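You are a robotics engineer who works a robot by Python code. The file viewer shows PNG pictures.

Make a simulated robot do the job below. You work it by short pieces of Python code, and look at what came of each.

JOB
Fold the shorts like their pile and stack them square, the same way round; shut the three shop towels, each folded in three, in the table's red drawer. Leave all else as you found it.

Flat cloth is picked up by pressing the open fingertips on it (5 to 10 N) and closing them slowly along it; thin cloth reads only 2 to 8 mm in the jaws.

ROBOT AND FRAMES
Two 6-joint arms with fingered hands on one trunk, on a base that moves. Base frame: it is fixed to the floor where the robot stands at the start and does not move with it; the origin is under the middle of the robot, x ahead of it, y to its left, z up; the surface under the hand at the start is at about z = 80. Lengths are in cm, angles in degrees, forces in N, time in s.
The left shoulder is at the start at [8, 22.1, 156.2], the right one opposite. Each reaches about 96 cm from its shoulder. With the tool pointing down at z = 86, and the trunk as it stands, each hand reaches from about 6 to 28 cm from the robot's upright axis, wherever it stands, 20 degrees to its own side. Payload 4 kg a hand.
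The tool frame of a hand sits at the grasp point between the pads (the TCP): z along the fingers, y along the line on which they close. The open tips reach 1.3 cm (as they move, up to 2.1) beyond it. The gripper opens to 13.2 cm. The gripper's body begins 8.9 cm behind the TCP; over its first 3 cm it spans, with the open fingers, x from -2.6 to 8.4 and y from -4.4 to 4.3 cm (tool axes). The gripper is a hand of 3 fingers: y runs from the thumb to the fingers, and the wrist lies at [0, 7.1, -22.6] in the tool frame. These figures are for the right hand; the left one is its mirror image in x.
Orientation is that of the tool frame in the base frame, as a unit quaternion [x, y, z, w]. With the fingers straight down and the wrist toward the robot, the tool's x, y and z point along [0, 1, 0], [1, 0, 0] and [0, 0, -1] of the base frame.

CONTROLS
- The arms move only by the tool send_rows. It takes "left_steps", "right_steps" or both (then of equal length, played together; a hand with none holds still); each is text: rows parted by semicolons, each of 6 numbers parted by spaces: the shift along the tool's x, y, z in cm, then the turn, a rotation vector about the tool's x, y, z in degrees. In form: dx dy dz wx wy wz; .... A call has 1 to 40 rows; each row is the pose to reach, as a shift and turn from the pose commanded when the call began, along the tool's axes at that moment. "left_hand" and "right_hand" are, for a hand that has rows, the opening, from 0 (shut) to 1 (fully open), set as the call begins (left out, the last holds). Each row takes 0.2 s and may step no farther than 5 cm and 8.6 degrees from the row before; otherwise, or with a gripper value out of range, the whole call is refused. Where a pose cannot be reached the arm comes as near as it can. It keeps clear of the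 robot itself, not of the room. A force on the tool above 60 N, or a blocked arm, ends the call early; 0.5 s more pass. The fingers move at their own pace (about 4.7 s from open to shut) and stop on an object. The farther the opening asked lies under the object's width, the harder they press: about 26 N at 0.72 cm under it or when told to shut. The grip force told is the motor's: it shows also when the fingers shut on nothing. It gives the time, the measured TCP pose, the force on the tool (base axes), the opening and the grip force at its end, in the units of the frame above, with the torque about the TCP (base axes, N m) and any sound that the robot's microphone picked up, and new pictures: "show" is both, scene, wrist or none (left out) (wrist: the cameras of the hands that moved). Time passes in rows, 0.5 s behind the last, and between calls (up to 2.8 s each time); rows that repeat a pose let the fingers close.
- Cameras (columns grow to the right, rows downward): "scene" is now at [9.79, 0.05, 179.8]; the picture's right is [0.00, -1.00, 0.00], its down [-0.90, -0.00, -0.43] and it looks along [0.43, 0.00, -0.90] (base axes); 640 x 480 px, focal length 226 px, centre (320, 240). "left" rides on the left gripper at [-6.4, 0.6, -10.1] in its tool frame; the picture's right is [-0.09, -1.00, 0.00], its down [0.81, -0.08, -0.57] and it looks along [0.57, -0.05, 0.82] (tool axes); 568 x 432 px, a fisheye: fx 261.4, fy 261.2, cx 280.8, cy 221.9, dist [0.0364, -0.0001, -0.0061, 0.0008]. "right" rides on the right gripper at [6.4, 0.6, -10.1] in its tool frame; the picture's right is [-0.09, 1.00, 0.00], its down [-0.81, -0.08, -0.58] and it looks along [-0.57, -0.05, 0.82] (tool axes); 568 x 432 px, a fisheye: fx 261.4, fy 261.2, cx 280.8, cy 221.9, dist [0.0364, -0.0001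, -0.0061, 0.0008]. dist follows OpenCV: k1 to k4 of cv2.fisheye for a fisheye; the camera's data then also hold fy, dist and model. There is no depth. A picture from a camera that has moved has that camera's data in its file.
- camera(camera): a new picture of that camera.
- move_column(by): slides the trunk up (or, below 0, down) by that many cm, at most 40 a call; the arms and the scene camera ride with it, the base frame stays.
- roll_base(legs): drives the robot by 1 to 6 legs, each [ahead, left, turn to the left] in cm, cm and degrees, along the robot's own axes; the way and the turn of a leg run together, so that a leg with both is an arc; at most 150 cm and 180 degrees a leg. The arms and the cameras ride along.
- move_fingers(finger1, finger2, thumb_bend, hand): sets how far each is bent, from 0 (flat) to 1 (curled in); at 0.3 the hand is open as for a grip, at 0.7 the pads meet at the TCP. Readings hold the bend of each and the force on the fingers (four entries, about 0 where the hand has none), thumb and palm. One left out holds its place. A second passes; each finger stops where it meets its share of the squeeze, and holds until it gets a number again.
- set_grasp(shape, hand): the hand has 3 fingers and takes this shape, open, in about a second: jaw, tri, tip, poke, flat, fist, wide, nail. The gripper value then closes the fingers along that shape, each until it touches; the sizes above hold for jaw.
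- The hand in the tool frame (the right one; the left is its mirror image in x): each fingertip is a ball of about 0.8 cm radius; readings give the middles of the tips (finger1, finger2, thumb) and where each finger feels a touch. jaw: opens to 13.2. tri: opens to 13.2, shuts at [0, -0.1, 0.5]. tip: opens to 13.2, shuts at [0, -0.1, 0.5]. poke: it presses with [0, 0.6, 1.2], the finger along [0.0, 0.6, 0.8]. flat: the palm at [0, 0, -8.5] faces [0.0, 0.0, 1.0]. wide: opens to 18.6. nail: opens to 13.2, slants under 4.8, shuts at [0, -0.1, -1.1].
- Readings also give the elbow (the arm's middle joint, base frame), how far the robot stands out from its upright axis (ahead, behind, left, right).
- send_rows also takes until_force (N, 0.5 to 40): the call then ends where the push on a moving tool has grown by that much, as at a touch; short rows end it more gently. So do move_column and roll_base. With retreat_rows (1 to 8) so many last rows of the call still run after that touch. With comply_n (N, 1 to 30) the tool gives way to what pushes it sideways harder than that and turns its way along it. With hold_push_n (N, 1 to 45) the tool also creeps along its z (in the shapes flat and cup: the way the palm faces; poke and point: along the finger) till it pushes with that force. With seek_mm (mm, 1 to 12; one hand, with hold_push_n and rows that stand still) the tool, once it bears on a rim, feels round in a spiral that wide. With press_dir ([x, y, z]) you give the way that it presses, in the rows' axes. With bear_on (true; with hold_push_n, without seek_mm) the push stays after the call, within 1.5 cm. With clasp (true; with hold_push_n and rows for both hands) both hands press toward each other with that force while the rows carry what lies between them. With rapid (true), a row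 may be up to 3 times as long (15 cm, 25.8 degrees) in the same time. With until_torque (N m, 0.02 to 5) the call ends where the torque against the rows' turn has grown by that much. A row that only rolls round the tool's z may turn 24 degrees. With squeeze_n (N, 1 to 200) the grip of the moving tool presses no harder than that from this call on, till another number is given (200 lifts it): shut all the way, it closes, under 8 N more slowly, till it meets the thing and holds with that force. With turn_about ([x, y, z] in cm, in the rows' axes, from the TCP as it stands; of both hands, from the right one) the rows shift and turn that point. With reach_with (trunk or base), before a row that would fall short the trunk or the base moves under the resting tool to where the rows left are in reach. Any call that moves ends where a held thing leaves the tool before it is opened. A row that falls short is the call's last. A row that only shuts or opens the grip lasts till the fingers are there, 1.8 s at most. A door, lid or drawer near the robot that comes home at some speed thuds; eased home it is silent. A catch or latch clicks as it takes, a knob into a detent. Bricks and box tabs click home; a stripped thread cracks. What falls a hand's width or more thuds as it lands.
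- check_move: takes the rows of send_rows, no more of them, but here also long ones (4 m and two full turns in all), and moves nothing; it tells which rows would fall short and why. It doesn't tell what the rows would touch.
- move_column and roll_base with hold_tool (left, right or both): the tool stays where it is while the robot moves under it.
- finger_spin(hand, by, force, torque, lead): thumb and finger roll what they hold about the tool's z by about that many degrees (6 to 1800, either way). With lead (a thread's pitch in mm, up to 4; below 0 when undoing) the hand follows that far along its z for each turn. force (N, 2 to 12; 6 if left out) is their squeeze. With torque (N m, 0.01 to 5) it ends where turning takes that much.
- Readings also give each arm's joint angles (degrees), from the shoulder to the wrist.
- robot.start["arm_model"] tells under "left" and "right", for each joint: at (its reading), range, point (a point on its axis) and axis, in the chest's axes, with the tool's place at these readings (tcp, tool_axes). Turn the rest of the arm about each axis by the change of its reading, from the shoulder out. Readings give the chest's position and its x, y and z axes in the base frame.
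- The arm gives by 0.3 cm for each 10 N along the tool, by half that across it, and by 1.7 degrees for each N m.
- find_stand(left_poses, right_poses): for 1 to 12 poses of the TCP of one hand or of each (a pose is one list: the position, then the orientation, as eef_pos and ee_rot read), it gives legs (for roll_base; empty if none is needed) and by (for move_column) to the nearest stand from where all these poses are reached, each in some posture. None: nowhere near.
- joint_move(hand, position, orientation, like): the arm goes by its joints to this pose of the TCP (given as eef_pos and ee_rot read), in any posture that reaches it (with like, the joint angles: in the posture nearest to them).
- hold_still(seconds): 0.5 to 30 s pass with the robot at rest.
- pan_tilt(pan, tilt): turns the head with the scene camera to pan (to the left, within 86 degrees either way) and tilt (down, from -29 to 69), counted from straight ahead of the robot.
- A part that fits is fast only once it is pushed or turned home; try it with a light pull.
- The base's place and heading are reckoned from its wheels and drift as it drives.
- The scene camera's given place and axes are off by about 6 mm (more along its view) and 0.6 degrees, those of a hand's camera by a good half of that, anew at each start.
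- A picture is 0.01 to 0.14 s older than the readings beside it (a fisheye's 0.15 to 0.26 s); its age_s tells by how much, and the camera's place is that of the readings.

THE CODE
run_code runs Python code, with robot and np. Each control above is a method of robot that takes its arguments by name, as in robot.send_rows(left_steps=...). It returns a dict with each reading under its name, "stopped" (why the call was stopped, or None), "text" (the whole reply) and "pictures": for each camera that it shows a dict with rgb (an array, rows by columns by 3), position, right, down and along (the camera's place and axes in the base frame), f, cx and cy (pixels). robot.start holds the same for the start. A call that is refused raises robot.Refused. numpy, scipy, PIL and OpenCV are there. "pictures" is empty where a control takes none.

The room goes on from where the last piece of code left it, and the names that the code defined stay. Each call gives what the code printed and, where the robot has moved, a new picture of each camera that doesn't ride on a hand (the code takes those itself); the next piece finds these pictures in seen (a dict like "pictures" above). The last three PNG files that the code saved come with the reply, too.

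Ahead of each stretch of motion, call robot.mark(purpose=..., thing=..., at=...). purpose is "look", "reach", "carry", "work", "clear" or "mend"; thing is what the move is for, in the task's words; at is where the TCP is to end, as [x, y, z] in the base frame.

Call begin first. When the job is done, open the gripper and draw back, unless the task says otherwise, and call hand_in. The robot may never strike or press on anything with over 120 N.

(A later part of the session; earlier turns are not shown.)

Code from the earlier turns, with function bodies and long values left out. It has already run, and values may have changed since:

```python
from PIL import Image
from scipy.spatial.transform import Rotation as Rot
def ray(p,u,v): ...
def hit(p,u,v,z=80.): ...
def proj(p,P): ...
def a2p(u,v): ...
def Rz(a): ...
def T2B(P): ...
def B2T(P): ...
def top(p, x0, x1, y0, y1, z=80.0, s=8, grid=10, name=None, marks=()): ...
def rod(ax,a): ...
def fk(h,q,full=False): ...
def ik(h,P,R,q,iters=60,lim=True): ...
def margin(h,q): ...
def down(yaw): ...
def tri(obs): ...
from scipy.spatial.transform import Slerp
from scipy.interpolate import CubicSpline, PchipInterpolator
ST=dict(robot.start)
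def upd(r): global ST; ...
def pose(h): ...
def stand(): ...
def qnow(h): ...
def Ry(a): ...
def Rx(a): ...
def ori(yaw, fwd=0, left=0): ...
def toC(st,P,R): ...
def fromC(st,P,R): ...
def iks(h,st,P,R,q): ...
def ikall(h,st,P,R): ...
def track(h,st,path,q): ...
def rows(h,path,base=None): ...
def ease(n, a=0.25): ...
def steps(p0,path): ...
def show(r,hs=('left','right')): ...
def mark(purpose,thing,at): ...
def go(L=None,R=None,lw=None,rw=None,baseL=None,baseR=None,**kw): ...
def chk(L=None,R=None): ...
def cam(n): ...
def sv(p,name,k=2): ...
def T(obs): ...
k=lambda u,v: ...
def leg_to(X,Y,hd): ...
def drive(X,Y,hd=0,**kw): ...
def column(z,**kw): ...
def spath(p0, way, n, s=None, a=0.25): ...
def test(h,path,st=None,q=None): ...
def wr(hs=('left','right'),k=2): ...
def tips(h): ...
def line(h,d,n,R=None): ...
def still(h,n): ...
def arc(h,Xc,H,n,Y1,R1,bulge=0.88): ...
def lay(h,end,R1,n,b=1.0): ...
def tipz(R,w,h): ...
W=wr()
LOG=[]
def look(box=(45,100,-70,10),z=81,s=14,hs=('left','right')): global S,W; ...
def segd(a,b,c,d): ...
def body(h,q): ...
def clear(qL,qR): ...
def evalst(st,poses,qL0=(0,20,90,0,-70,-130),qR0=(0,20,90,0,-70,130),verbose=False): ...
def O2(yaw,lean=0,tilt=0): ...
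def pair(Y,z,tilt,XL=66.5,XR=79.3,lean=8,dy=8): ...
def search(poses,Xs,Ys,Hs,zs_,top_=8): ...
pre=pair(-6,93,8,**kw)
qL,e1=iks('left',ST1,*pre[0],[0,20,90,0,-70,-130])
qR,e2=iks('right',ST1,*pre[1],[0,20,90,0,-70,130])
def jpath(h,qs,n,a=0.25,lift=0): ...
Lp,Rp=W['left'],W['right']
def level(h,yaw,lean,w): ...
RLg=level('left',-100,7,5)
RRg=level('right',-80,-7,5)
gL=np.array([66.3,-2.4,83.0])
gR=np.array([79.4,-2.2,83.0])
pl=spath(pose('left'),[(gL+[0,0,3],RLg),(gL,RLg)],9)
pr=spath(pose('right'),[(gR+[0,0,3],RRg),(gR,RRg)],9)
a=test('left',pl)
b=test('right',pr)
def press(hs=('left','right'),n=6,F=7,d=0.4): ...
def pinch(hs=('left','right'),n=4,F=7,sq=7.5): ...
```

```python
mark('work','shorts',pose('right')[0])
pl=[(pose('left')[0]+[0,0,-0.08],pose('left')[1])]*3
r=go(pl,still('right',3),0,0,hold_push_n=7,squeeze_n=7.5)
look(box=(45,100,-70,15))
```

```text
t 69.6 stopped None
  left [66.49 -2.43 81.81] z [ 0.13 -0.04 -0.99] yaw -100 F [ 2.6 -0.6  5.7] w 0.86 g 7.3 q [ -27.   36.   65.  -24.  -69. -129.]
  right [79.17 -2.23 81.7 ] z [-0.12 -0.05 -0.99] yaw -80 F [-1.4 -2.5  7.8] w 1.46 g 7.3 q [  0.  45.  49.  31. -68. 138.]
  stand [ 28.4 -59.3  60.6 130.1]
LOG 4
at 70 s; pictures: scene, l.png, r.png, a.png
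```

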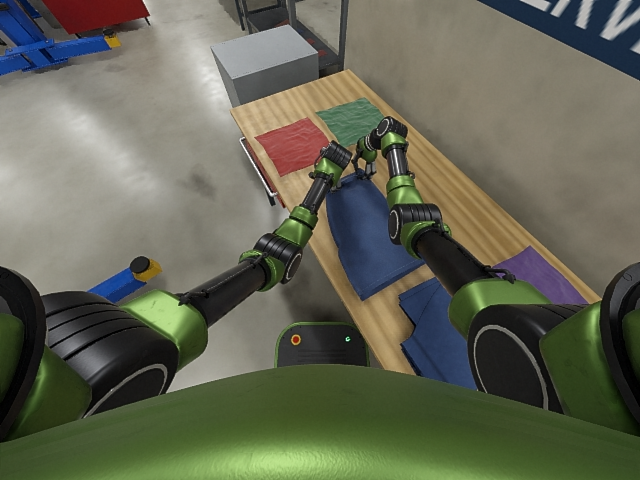

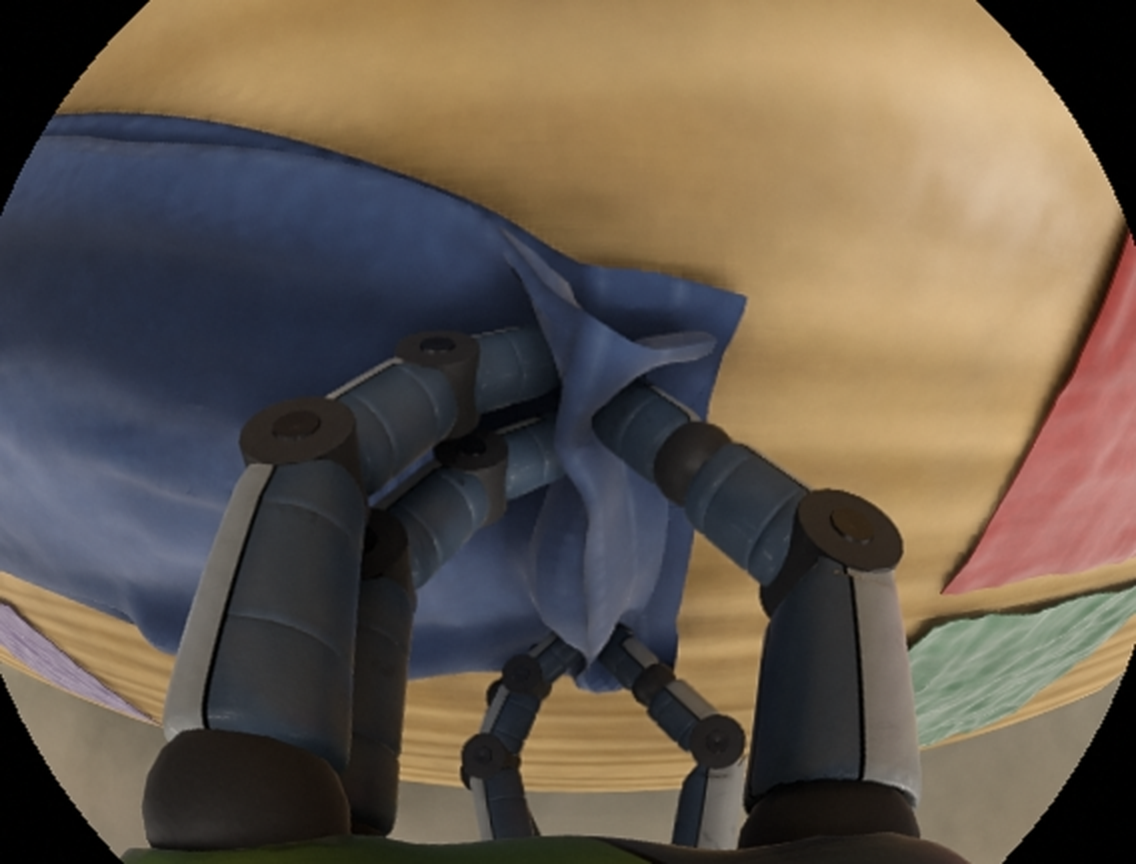

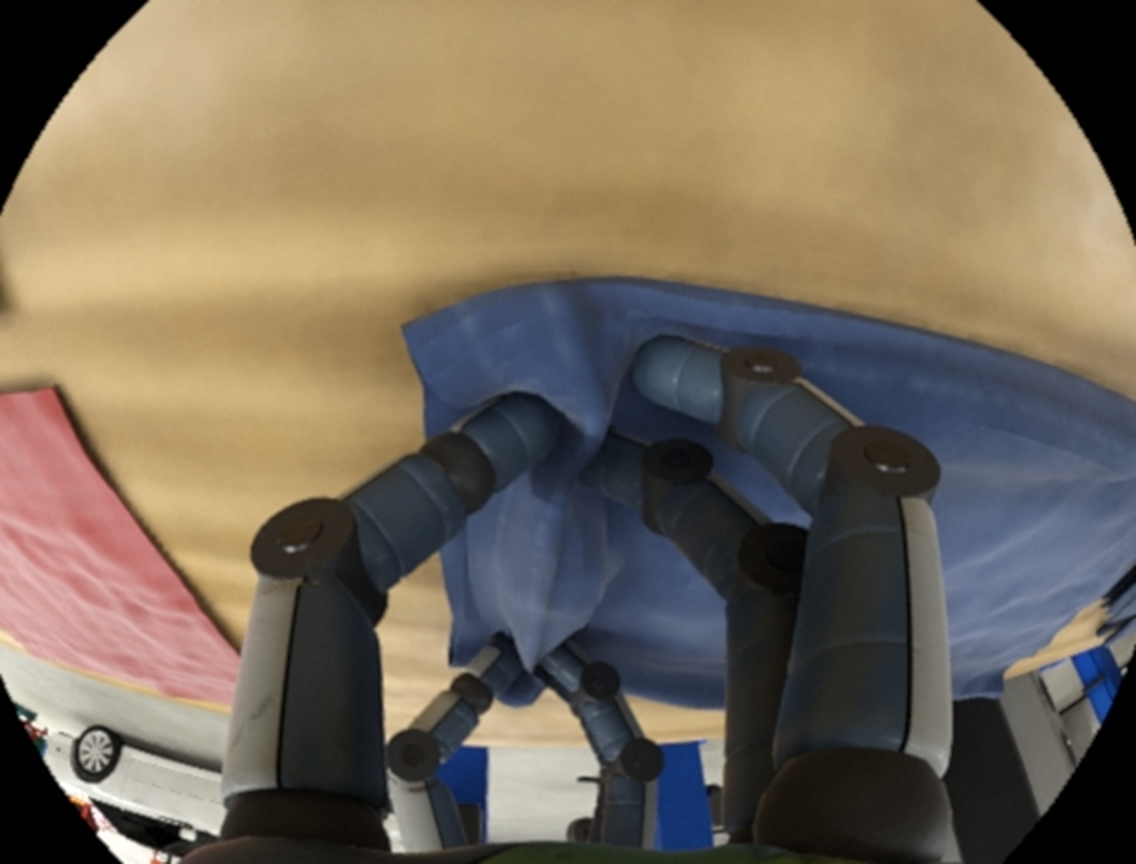

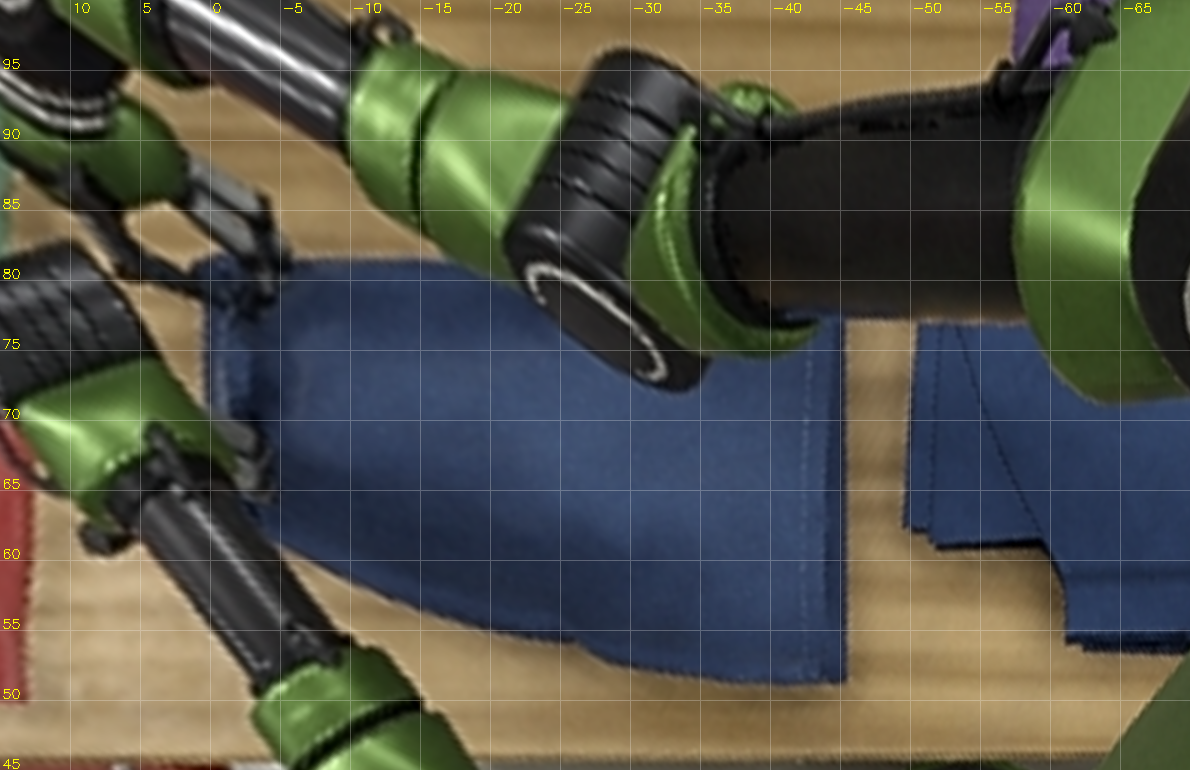

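```python
Lp=W['left']
for u,v in ((745,296),(710,410),(690,560),(678,660),(585,264)): print(B2T(hit(Lp,*k(u,v),80.3)).round(2))
print(tips('left'),ST['left_bend'],tips('right'),ST['right_bend'])
Lq=LOG[3][1]['left']
for u,v in ((770,283),(748,395),(747,293)): print(B2T(hit(Lq,*k(u,v),80.4)).round(2))
Image.fromarray(Lp['rgb']).crop((220,90,420,250)).resize((1200,960),Image.BICUBIC).save('l.png')
```

```text
[64.19  1.96 80.3 ]
[67.54  1.41 80.3 ]
[74.44  1.48 80.3 ]
[83.29  1.85 80.3 ]
[63.28 -1.68 80.3 ]
[[65.21 -3.16 81.36]
 [67.65 -2.94 81.43]
 [66.77 -0.96 81.53]] [0.7, 0.72, 0.65] [[80.72 -4.58 81.25]
 [78.03 -3.32 81.51]
 [79.   -1.44 81.4 ]] [0.6, 0.7, 0.69]
[63.68  2.51 80.4 ]
[66.9   2.38 80.4 ]
[63.94  1.98 80.4 ]
at 70 s; pictures: l.png
```

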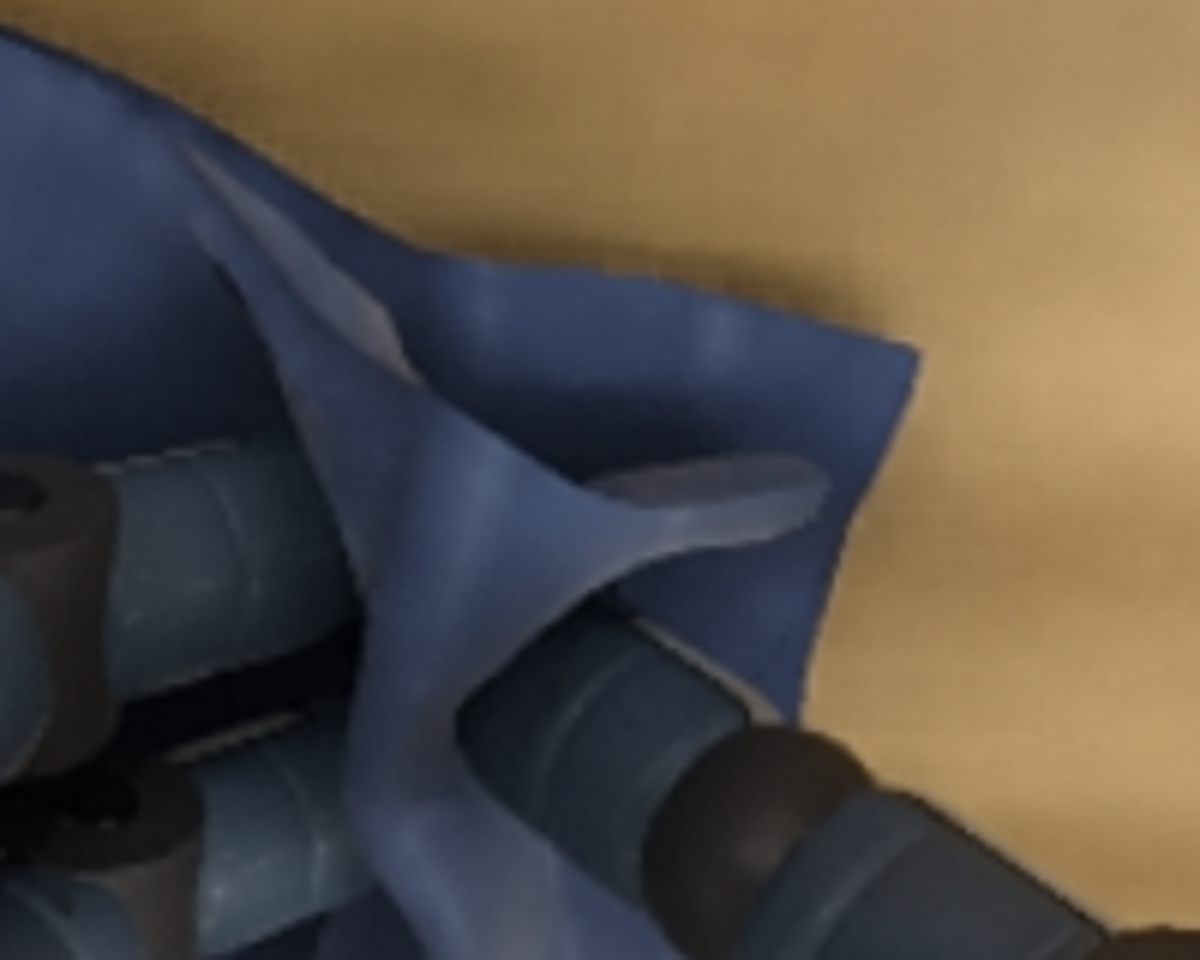

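```python
def level(h,yaw,lean,w,drop=0):
    best=min(np.arange(-25,25,0.1),key=lambda t:abs((lambda z:z[2]+drop-(0.7*z[:2].min()+0.3*z[:2].max()))(tipz(O2(yaw,lean,t),w,h)[:,2])))
    return O2(yaw,lean,best)
RLg2=level('left',-100,7,4,0.35)
P,_=pose('left')
pl=spath(pose('left'),[(P+[0,0.1,0.9],RLg),(np.array([66.4,-1.55,82.8]),RLg2)],7,s=[0,0.3,1],a=0.1)
mark('mend','shorts',pl[-1][0])
r=go(pl,None,4.0)
print(tips('left')); look(box=(45,100,-70,15))
```

```text
t 72.4 stopped None
  left [66.38 -1.56 82.49] z [ 0.12 -0.11 -0.99] yaw -100 F [-0.8 -0.6  0.4] w 4.02 g 0.1 q [ -25.   39.   61.  -20.  -71. -131.]
  stand [ 28.5 -59.2  60.6 130. ]
[[64.79 -4.14 82.04]
 [67.21 -4.55 82.38]
 [66.91  1.23 81.91]]
LOG 5
at 72 s; pictures: scene, l.png, r.png, a.png
```

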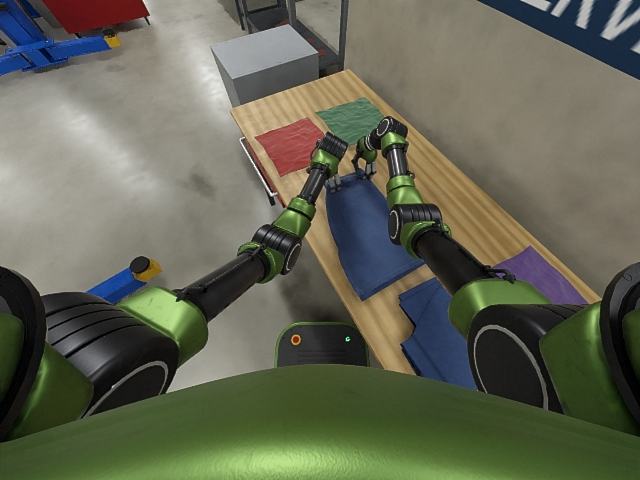

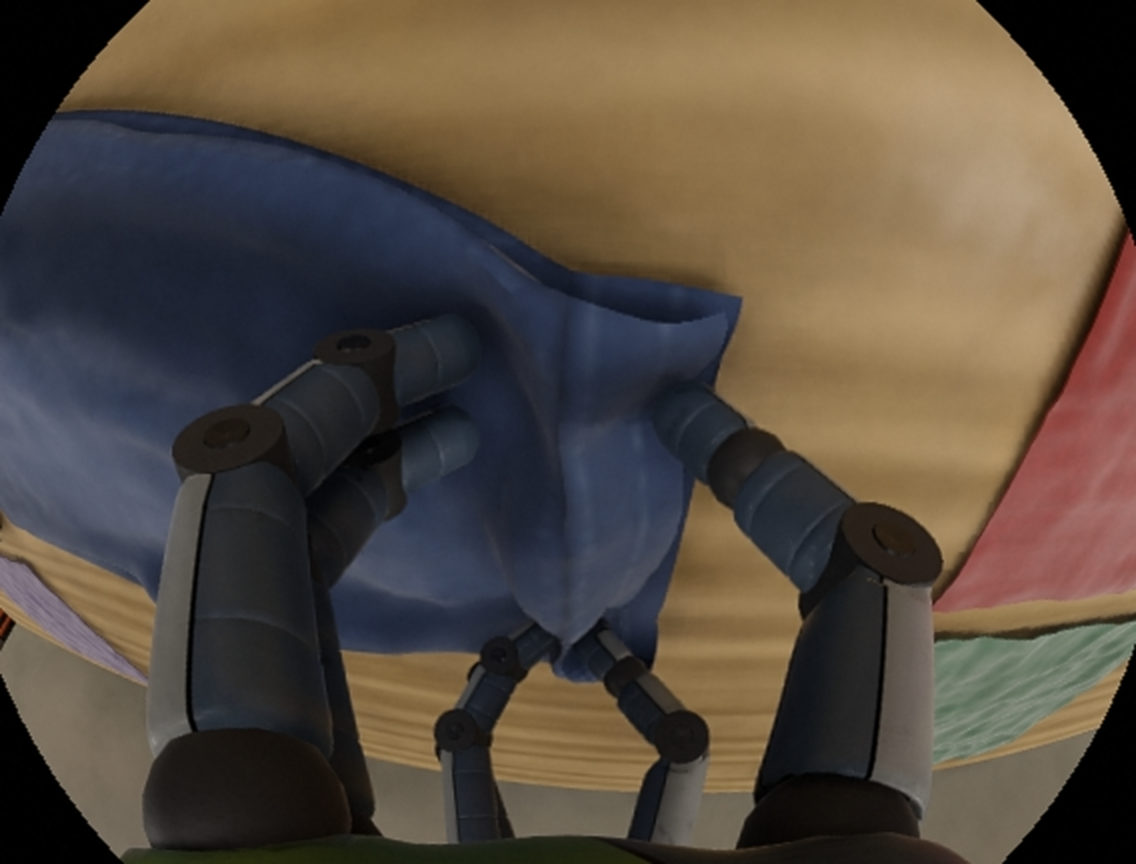

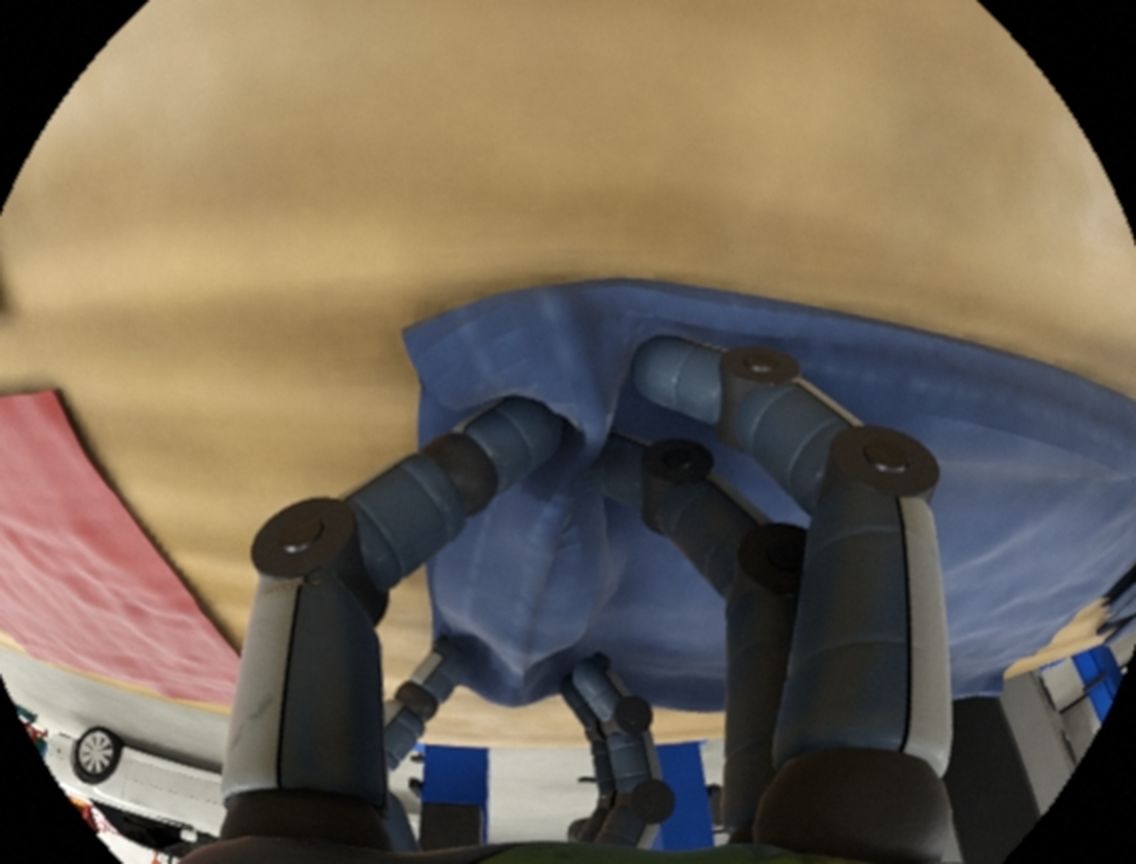

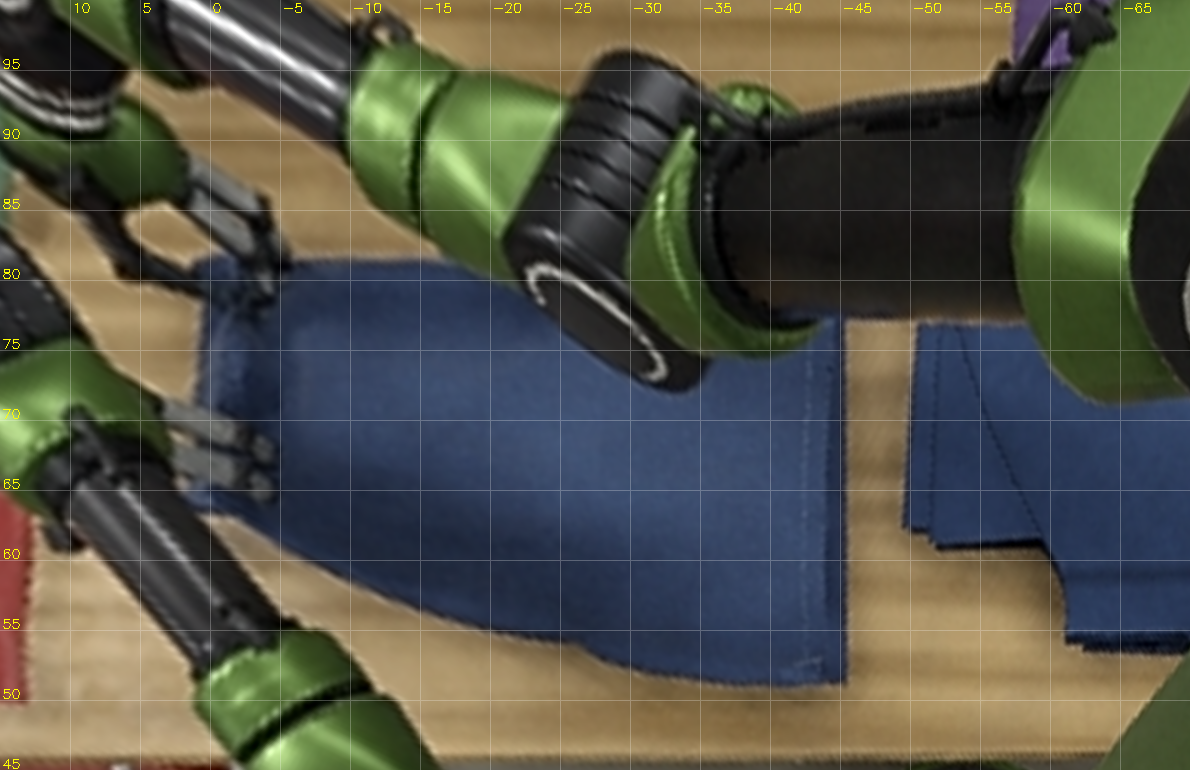

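```python
RLg2=level('left',-100,6,6,0.65); print(tipz(RLg2,6,'left').round(2))
pl=spath(pose('left'),[(np.array([66.5,-0.45,82.5]),RLg2)],4); pl+= [(np.array([66.5,-0.45,82.2]),RLg2)]
r=go(pl,None,6.0)
r=press(('left',),n=6,F=7,d=0.2); print(tips('left'))
look(box=(45,100,-70,15),hs=('left',))
```

```text
[[-1.78 -3.59 -0.25]
 [ 0.57 -3.98  0.05]
 [ 0.71  3.72 -0.81]]
t 73.9 stopped None
  left [66.47 -0.39 82.23] z [ 0.11 -0.12 -0.99] yaw -100 F [-0.2 -0.2 -0.1] w 5.95 g 0.0 q [ -24.   41.   57.  -20.  -69. -131.]
  stand [ 28.5 -59.2  60.6 130. ]
t 75.3 stopped None
  left [66.52 -0.41 81.83] z [ 0.11 -0.12 -0.99] yaw -100 F [-2.  -0.   8.1] w 5.89 g 0.0 q [ -24.   41.   56.  -20.  -68. -130.]
  stand [ 28.4 -59.3  60.7 130.1]
[[64.73 -3.94 81.55]
 [67.13 -4.38 81.85]
 [67.2   3.22 81.05]]
LOG 6
at 75 s; pictures: scene, l.png, a.png
```

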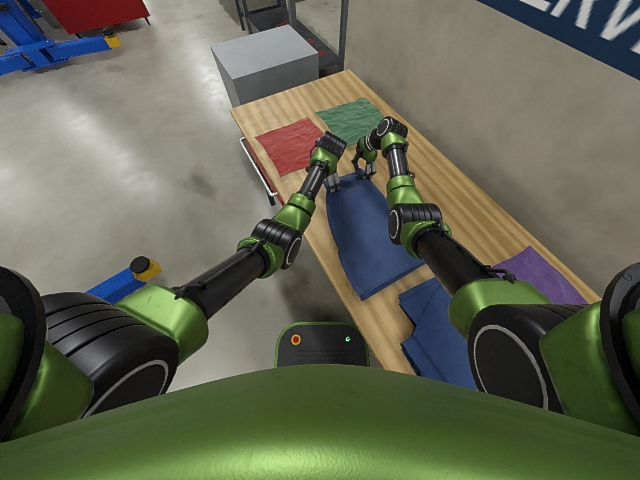

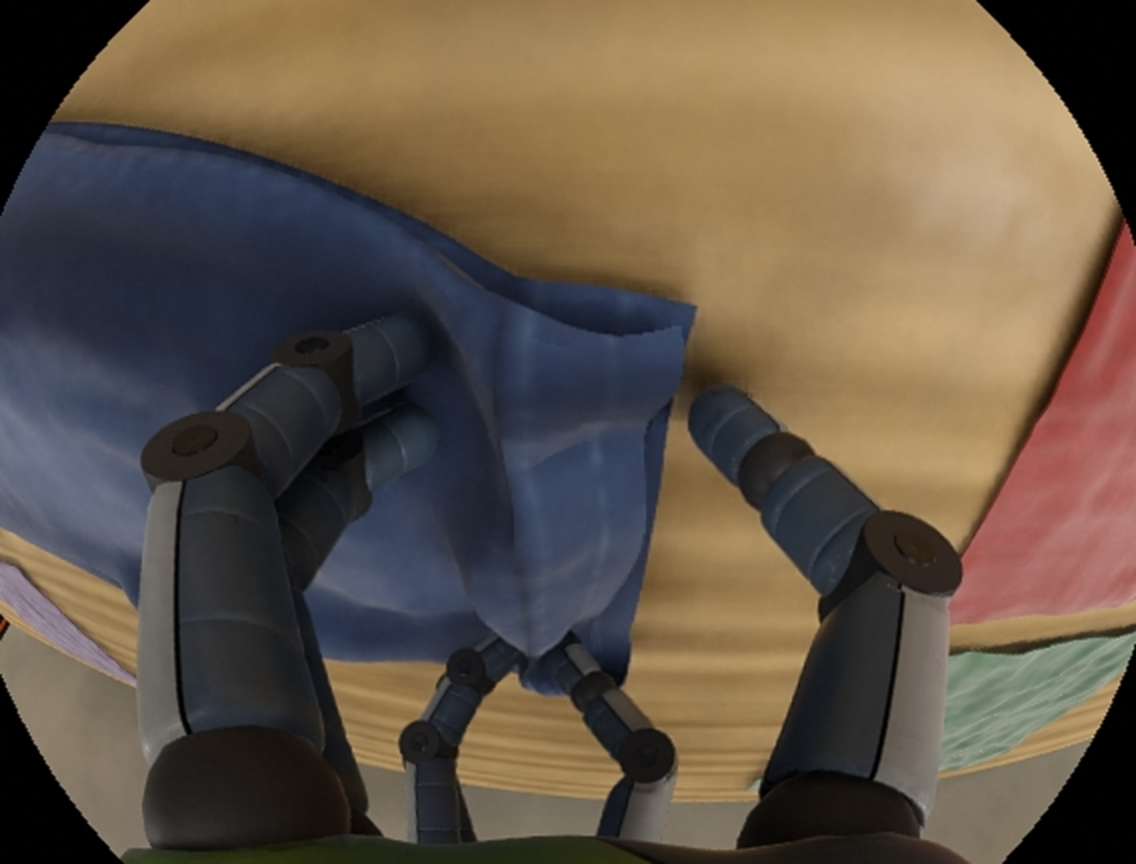

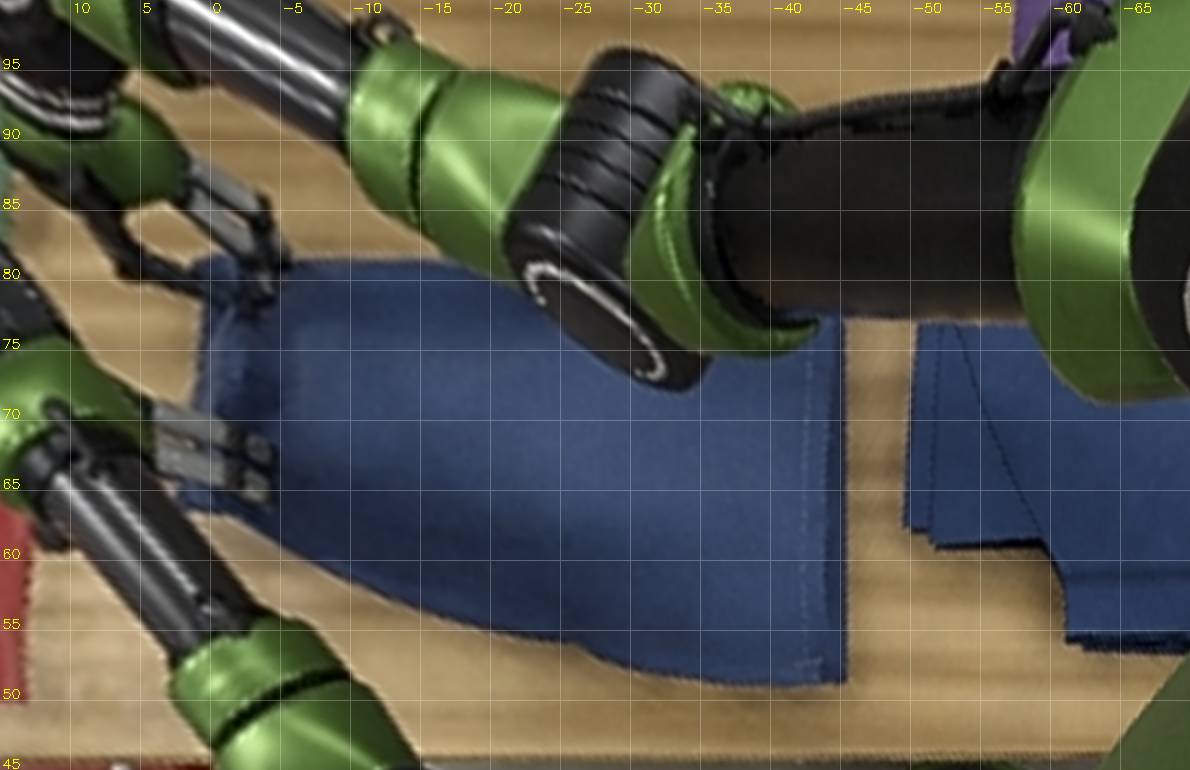

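```python
P,R=pose('left'); R2_=Rx(1.3)@R
pl=[(P+np.array([-0.04*i,-0.26*i,-0.1]),R2_) for i in range(1,11)]
r=go(pl,None,0,hold_push_n=8,squeeze_n=12)
print(tips('left')); look(box=(45,100,-70,15))
```

```text
t 78.1 stopped None
  left [66.19 -3.08 81.78] z [ 0.11 -0.1  -0.99] yaw -100 F [-0.  -0.9  9.1] w 0.99 g 2.1 q [ -26.   37.   63.  -22.  -71. -130.]
  stand [ 28.4 -59.3  60.6 130.1]
[[64.86 -4.04 81.22]
 [67.3  -4.1  81.32]
 [66.57 -1.13 81.12]]
LOG 7
at 78 s; pictures: scene, l.png, r.png, a.png
```

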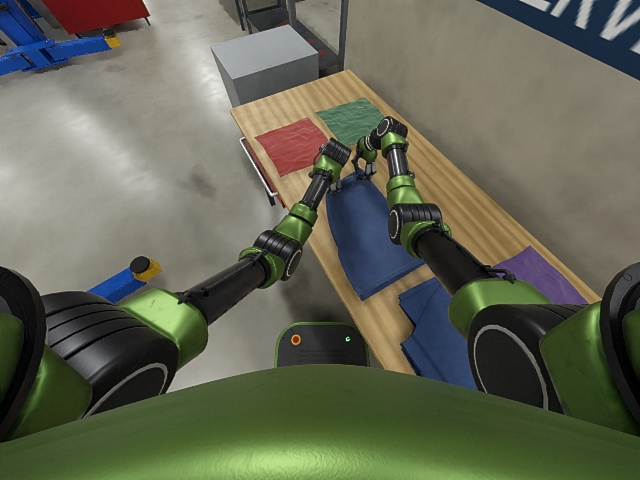

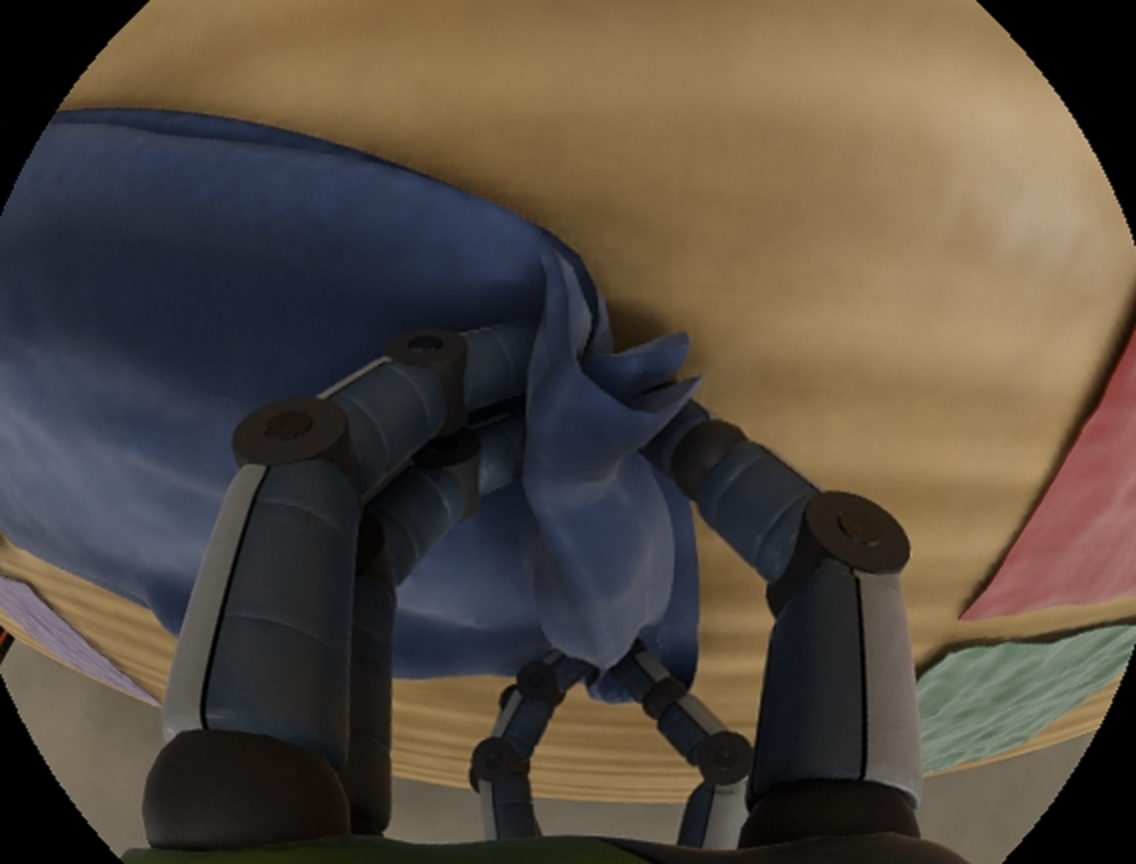

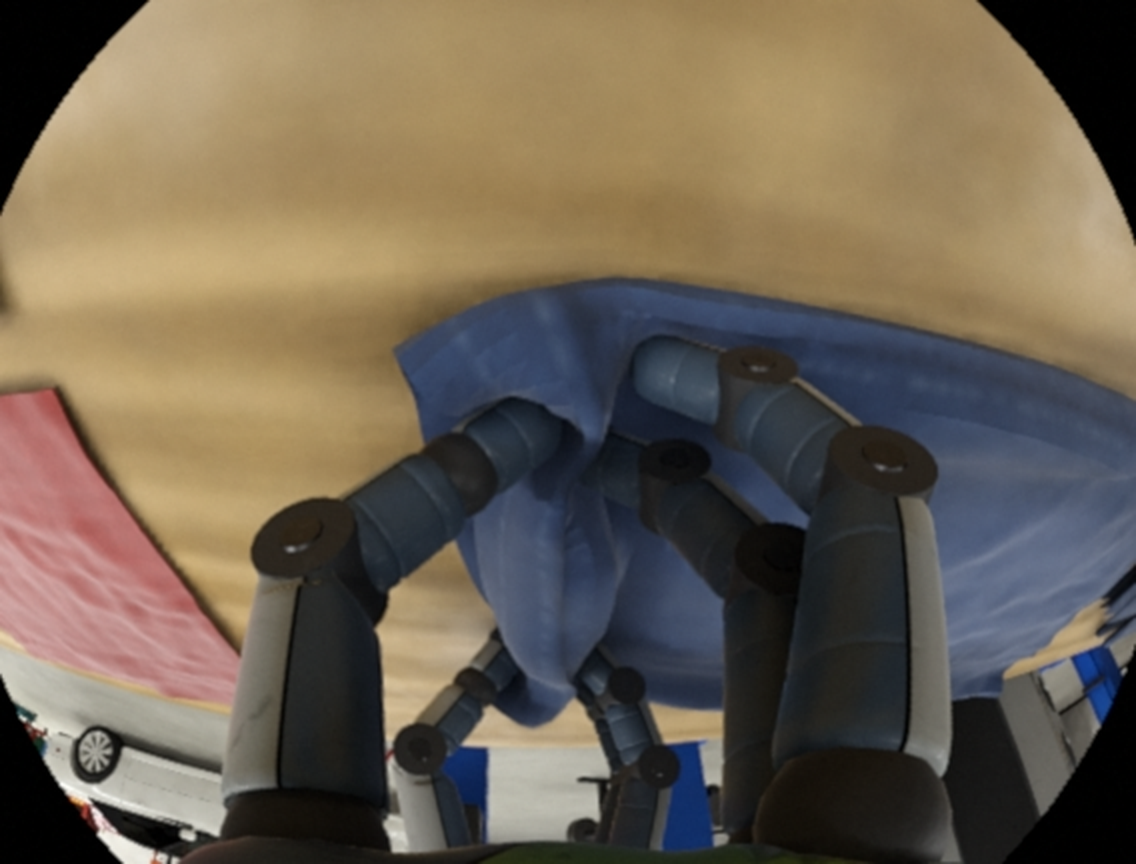

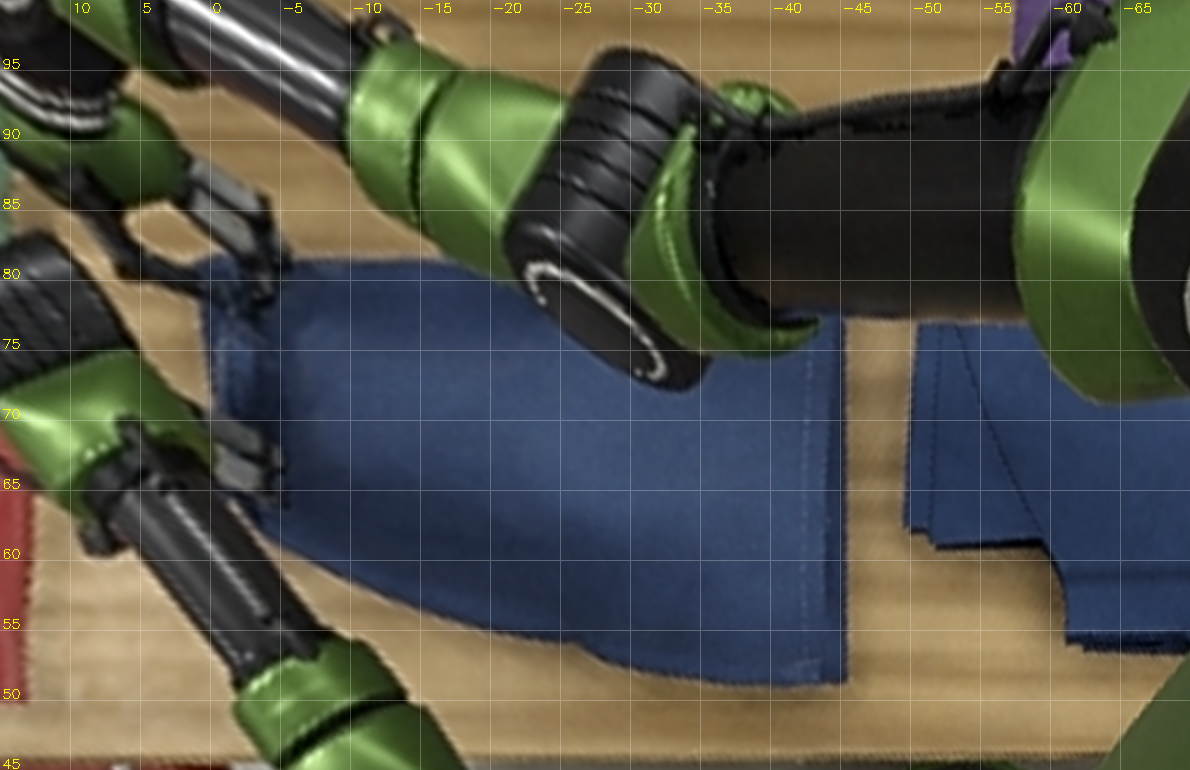

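```python
print(stand().round(1),pose('left')[0].round(1),pose('right')[0].round(1))
kw=dict(lean=9,dy=11)
def lift2(h,X,Y,z,R1,n):
    P,R=pose(h); Rm=Slerp([0,1],Rot.from_matrix([R,R1]))
    return spath((P,R),[(P+[0,-0.4,3],Rm(0.15).as_matrix()),(np.array([(P[0]+X)/2,P[1]+(Y-P[1])*0.38,P[2]+(z-P[2])*0.62]),Rm(0.6).as_matrix()),(np.array([X,Y,z]),R1)],n,s=[0,0.15,0.55,1])
(_,RL1),(_,RR1)=pair(0,0,12,**kw)
pl=lift2('left',66.0,-14.5,97.5,RL1,12); pr=lift2('right',78.8,-14.3,97.5,RR1,12)
a=test('left',pl); b=test('right',pr); print(clear(a,b))
mark('work','shorts',pr[-1][0])
r=go(pl,pr,0,0,squeeze_n=15)
look(box=(45,100,-70,15))
```

```text
[ 28.4 -59.3  60.6 130.1] [66.2 -3.1 81.8] [79.2 -2.3 81.7]
left err 0.00 margin 25 |j5|min 71 dq 5 end [ -42.   29.   99.  -41.  -90. -133.] steps [2.3 2.3]
right err 0.00 margin 22 |j5|min 68 dq 7 end [ 11.  28. 102.  43. -93. 147.] steps [2.4 1.9]
6.801340576129464
t 81.5 stopped None
  left [ 65.98 -14.51  97.05] z [ 0.16  0.2  -0.97] yaw -101 F [ 0.8 -0.4 -1.6] w 0.9 g 15.3 q [ -43.   29.  100.  -41.  -90. -132.]
  right [ 78.85 -14.38  97.09] z [-0.16  0.21 -0.97] yaw -79 F [ 0.2 -0.8 -0.2] w 0.38 g 15.5 q [ 11.  27. 103.  44. -93. 147.]
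  stand [ 28.6 -59.2  60.6 130. ]
LOG 8
at 82 s; pictures: scene, l.png, r.png, a.png
```

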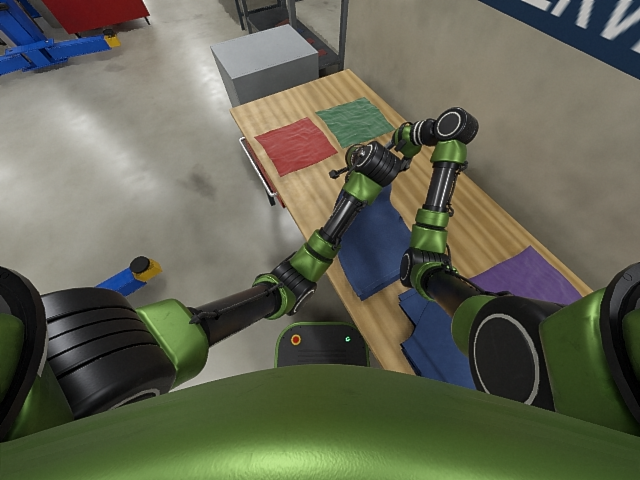

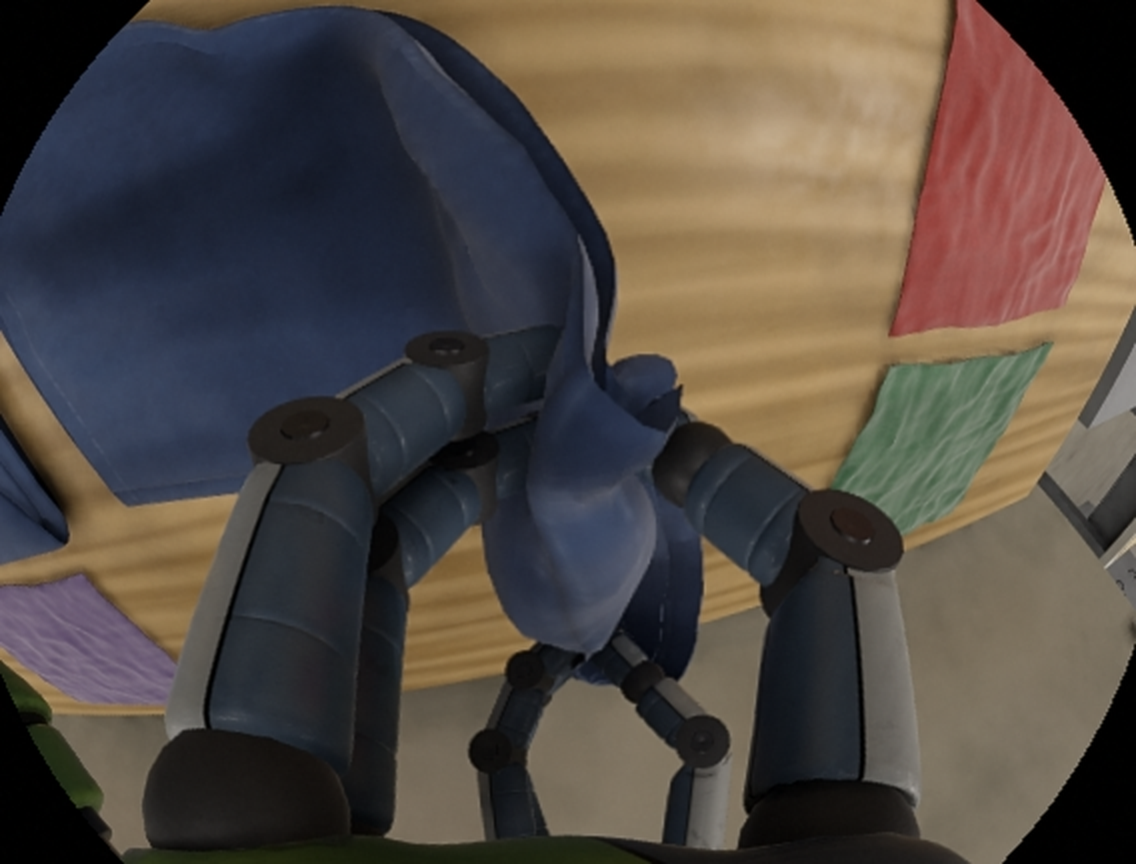

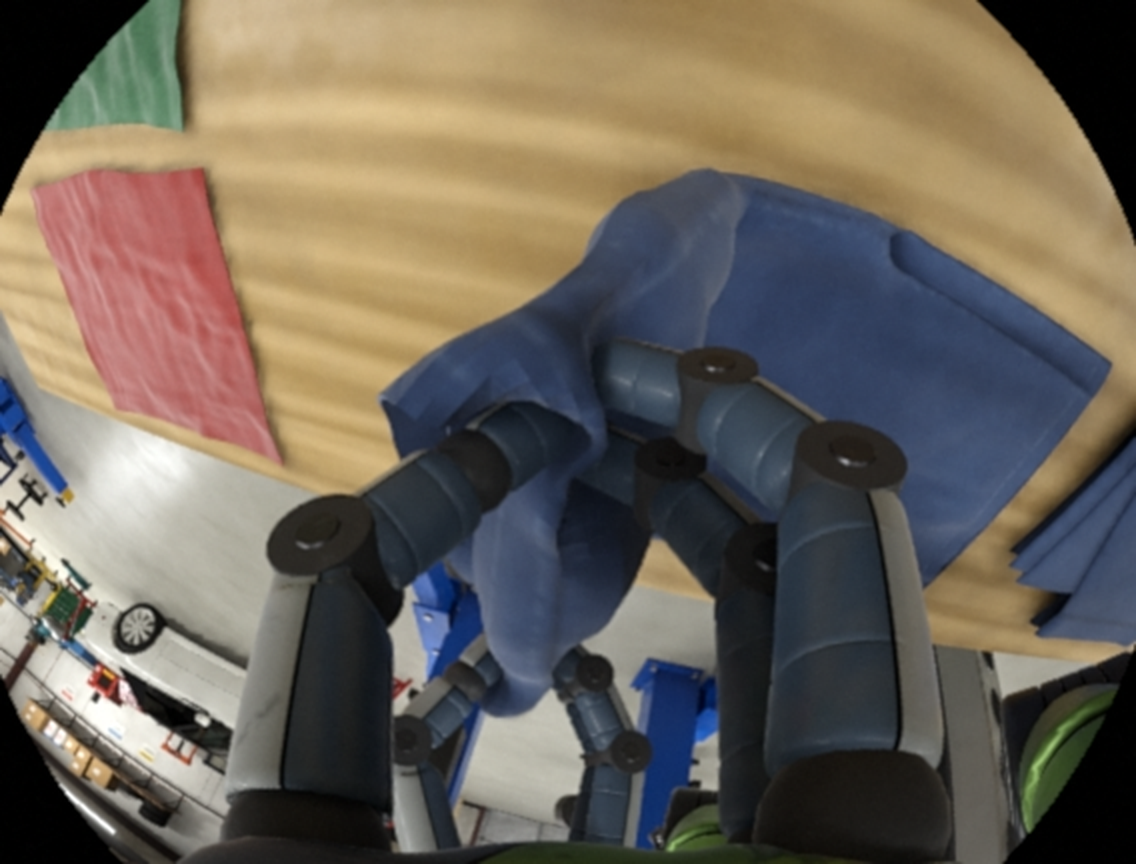

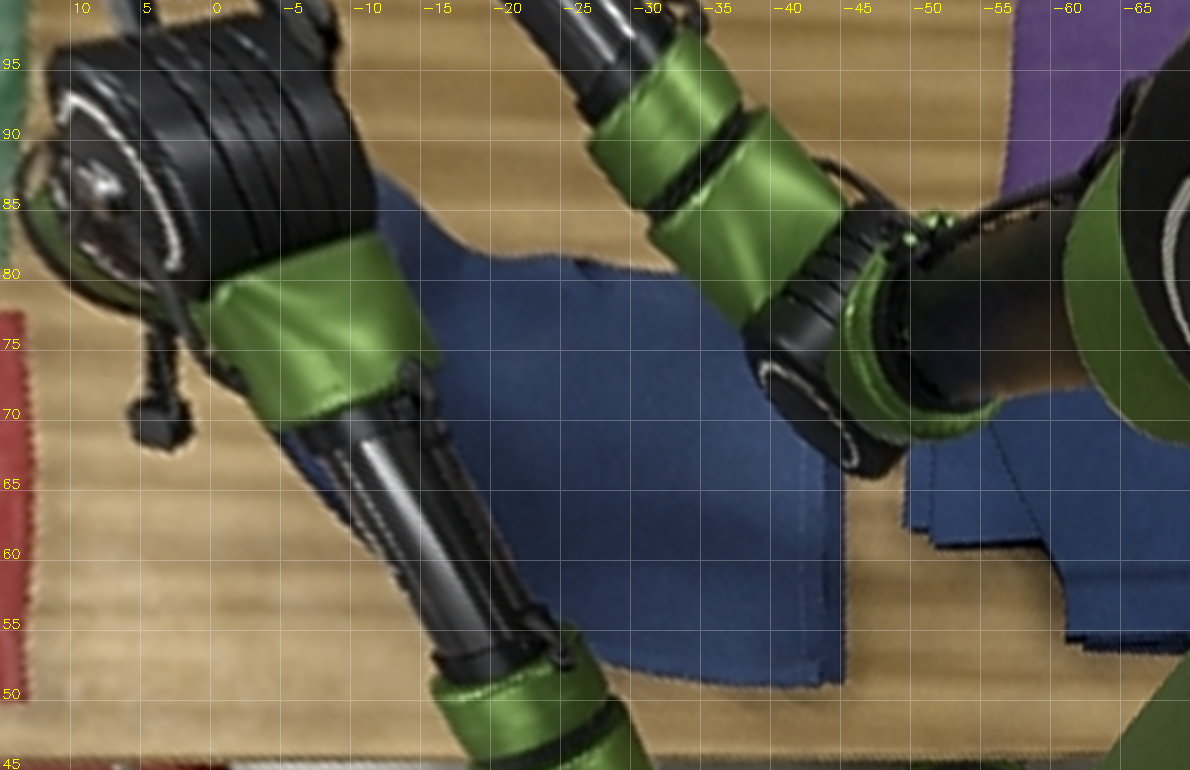

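```python
st=stand()
mark('work','shorts',pose('right')[0]+[-0.4,-18.5,0])
r=drive(st[0]-0.3,st[1]-18.5,st[2])
look(box=(45,100,-70,15))
```

```text
leg [-16.27, -8.81, 0.0]
t 83.8 stopped None
  left [ 65.81 -32.7   97.03] z [ 0.15  0.2  -0.97] yaw -101 F [ 0.9  0.  -1. ] w 0.9 g 15.5 q [ -43.   29.  100.  -41.  -91. -132.]
  right [ 78.73 -32.61  97.05] z [-0.16  0.21 -0.97] yaw -79 F [-0.  -0.9 -0.4] w 0.38 g 14.8 q [ 11.  27. 103.  44. -93. 147.]
  stand [ 28.3 -77.3  60.5 130. ]
LOG 9
at 84 s; pictures: scene, l.png, r.png, a.png
```

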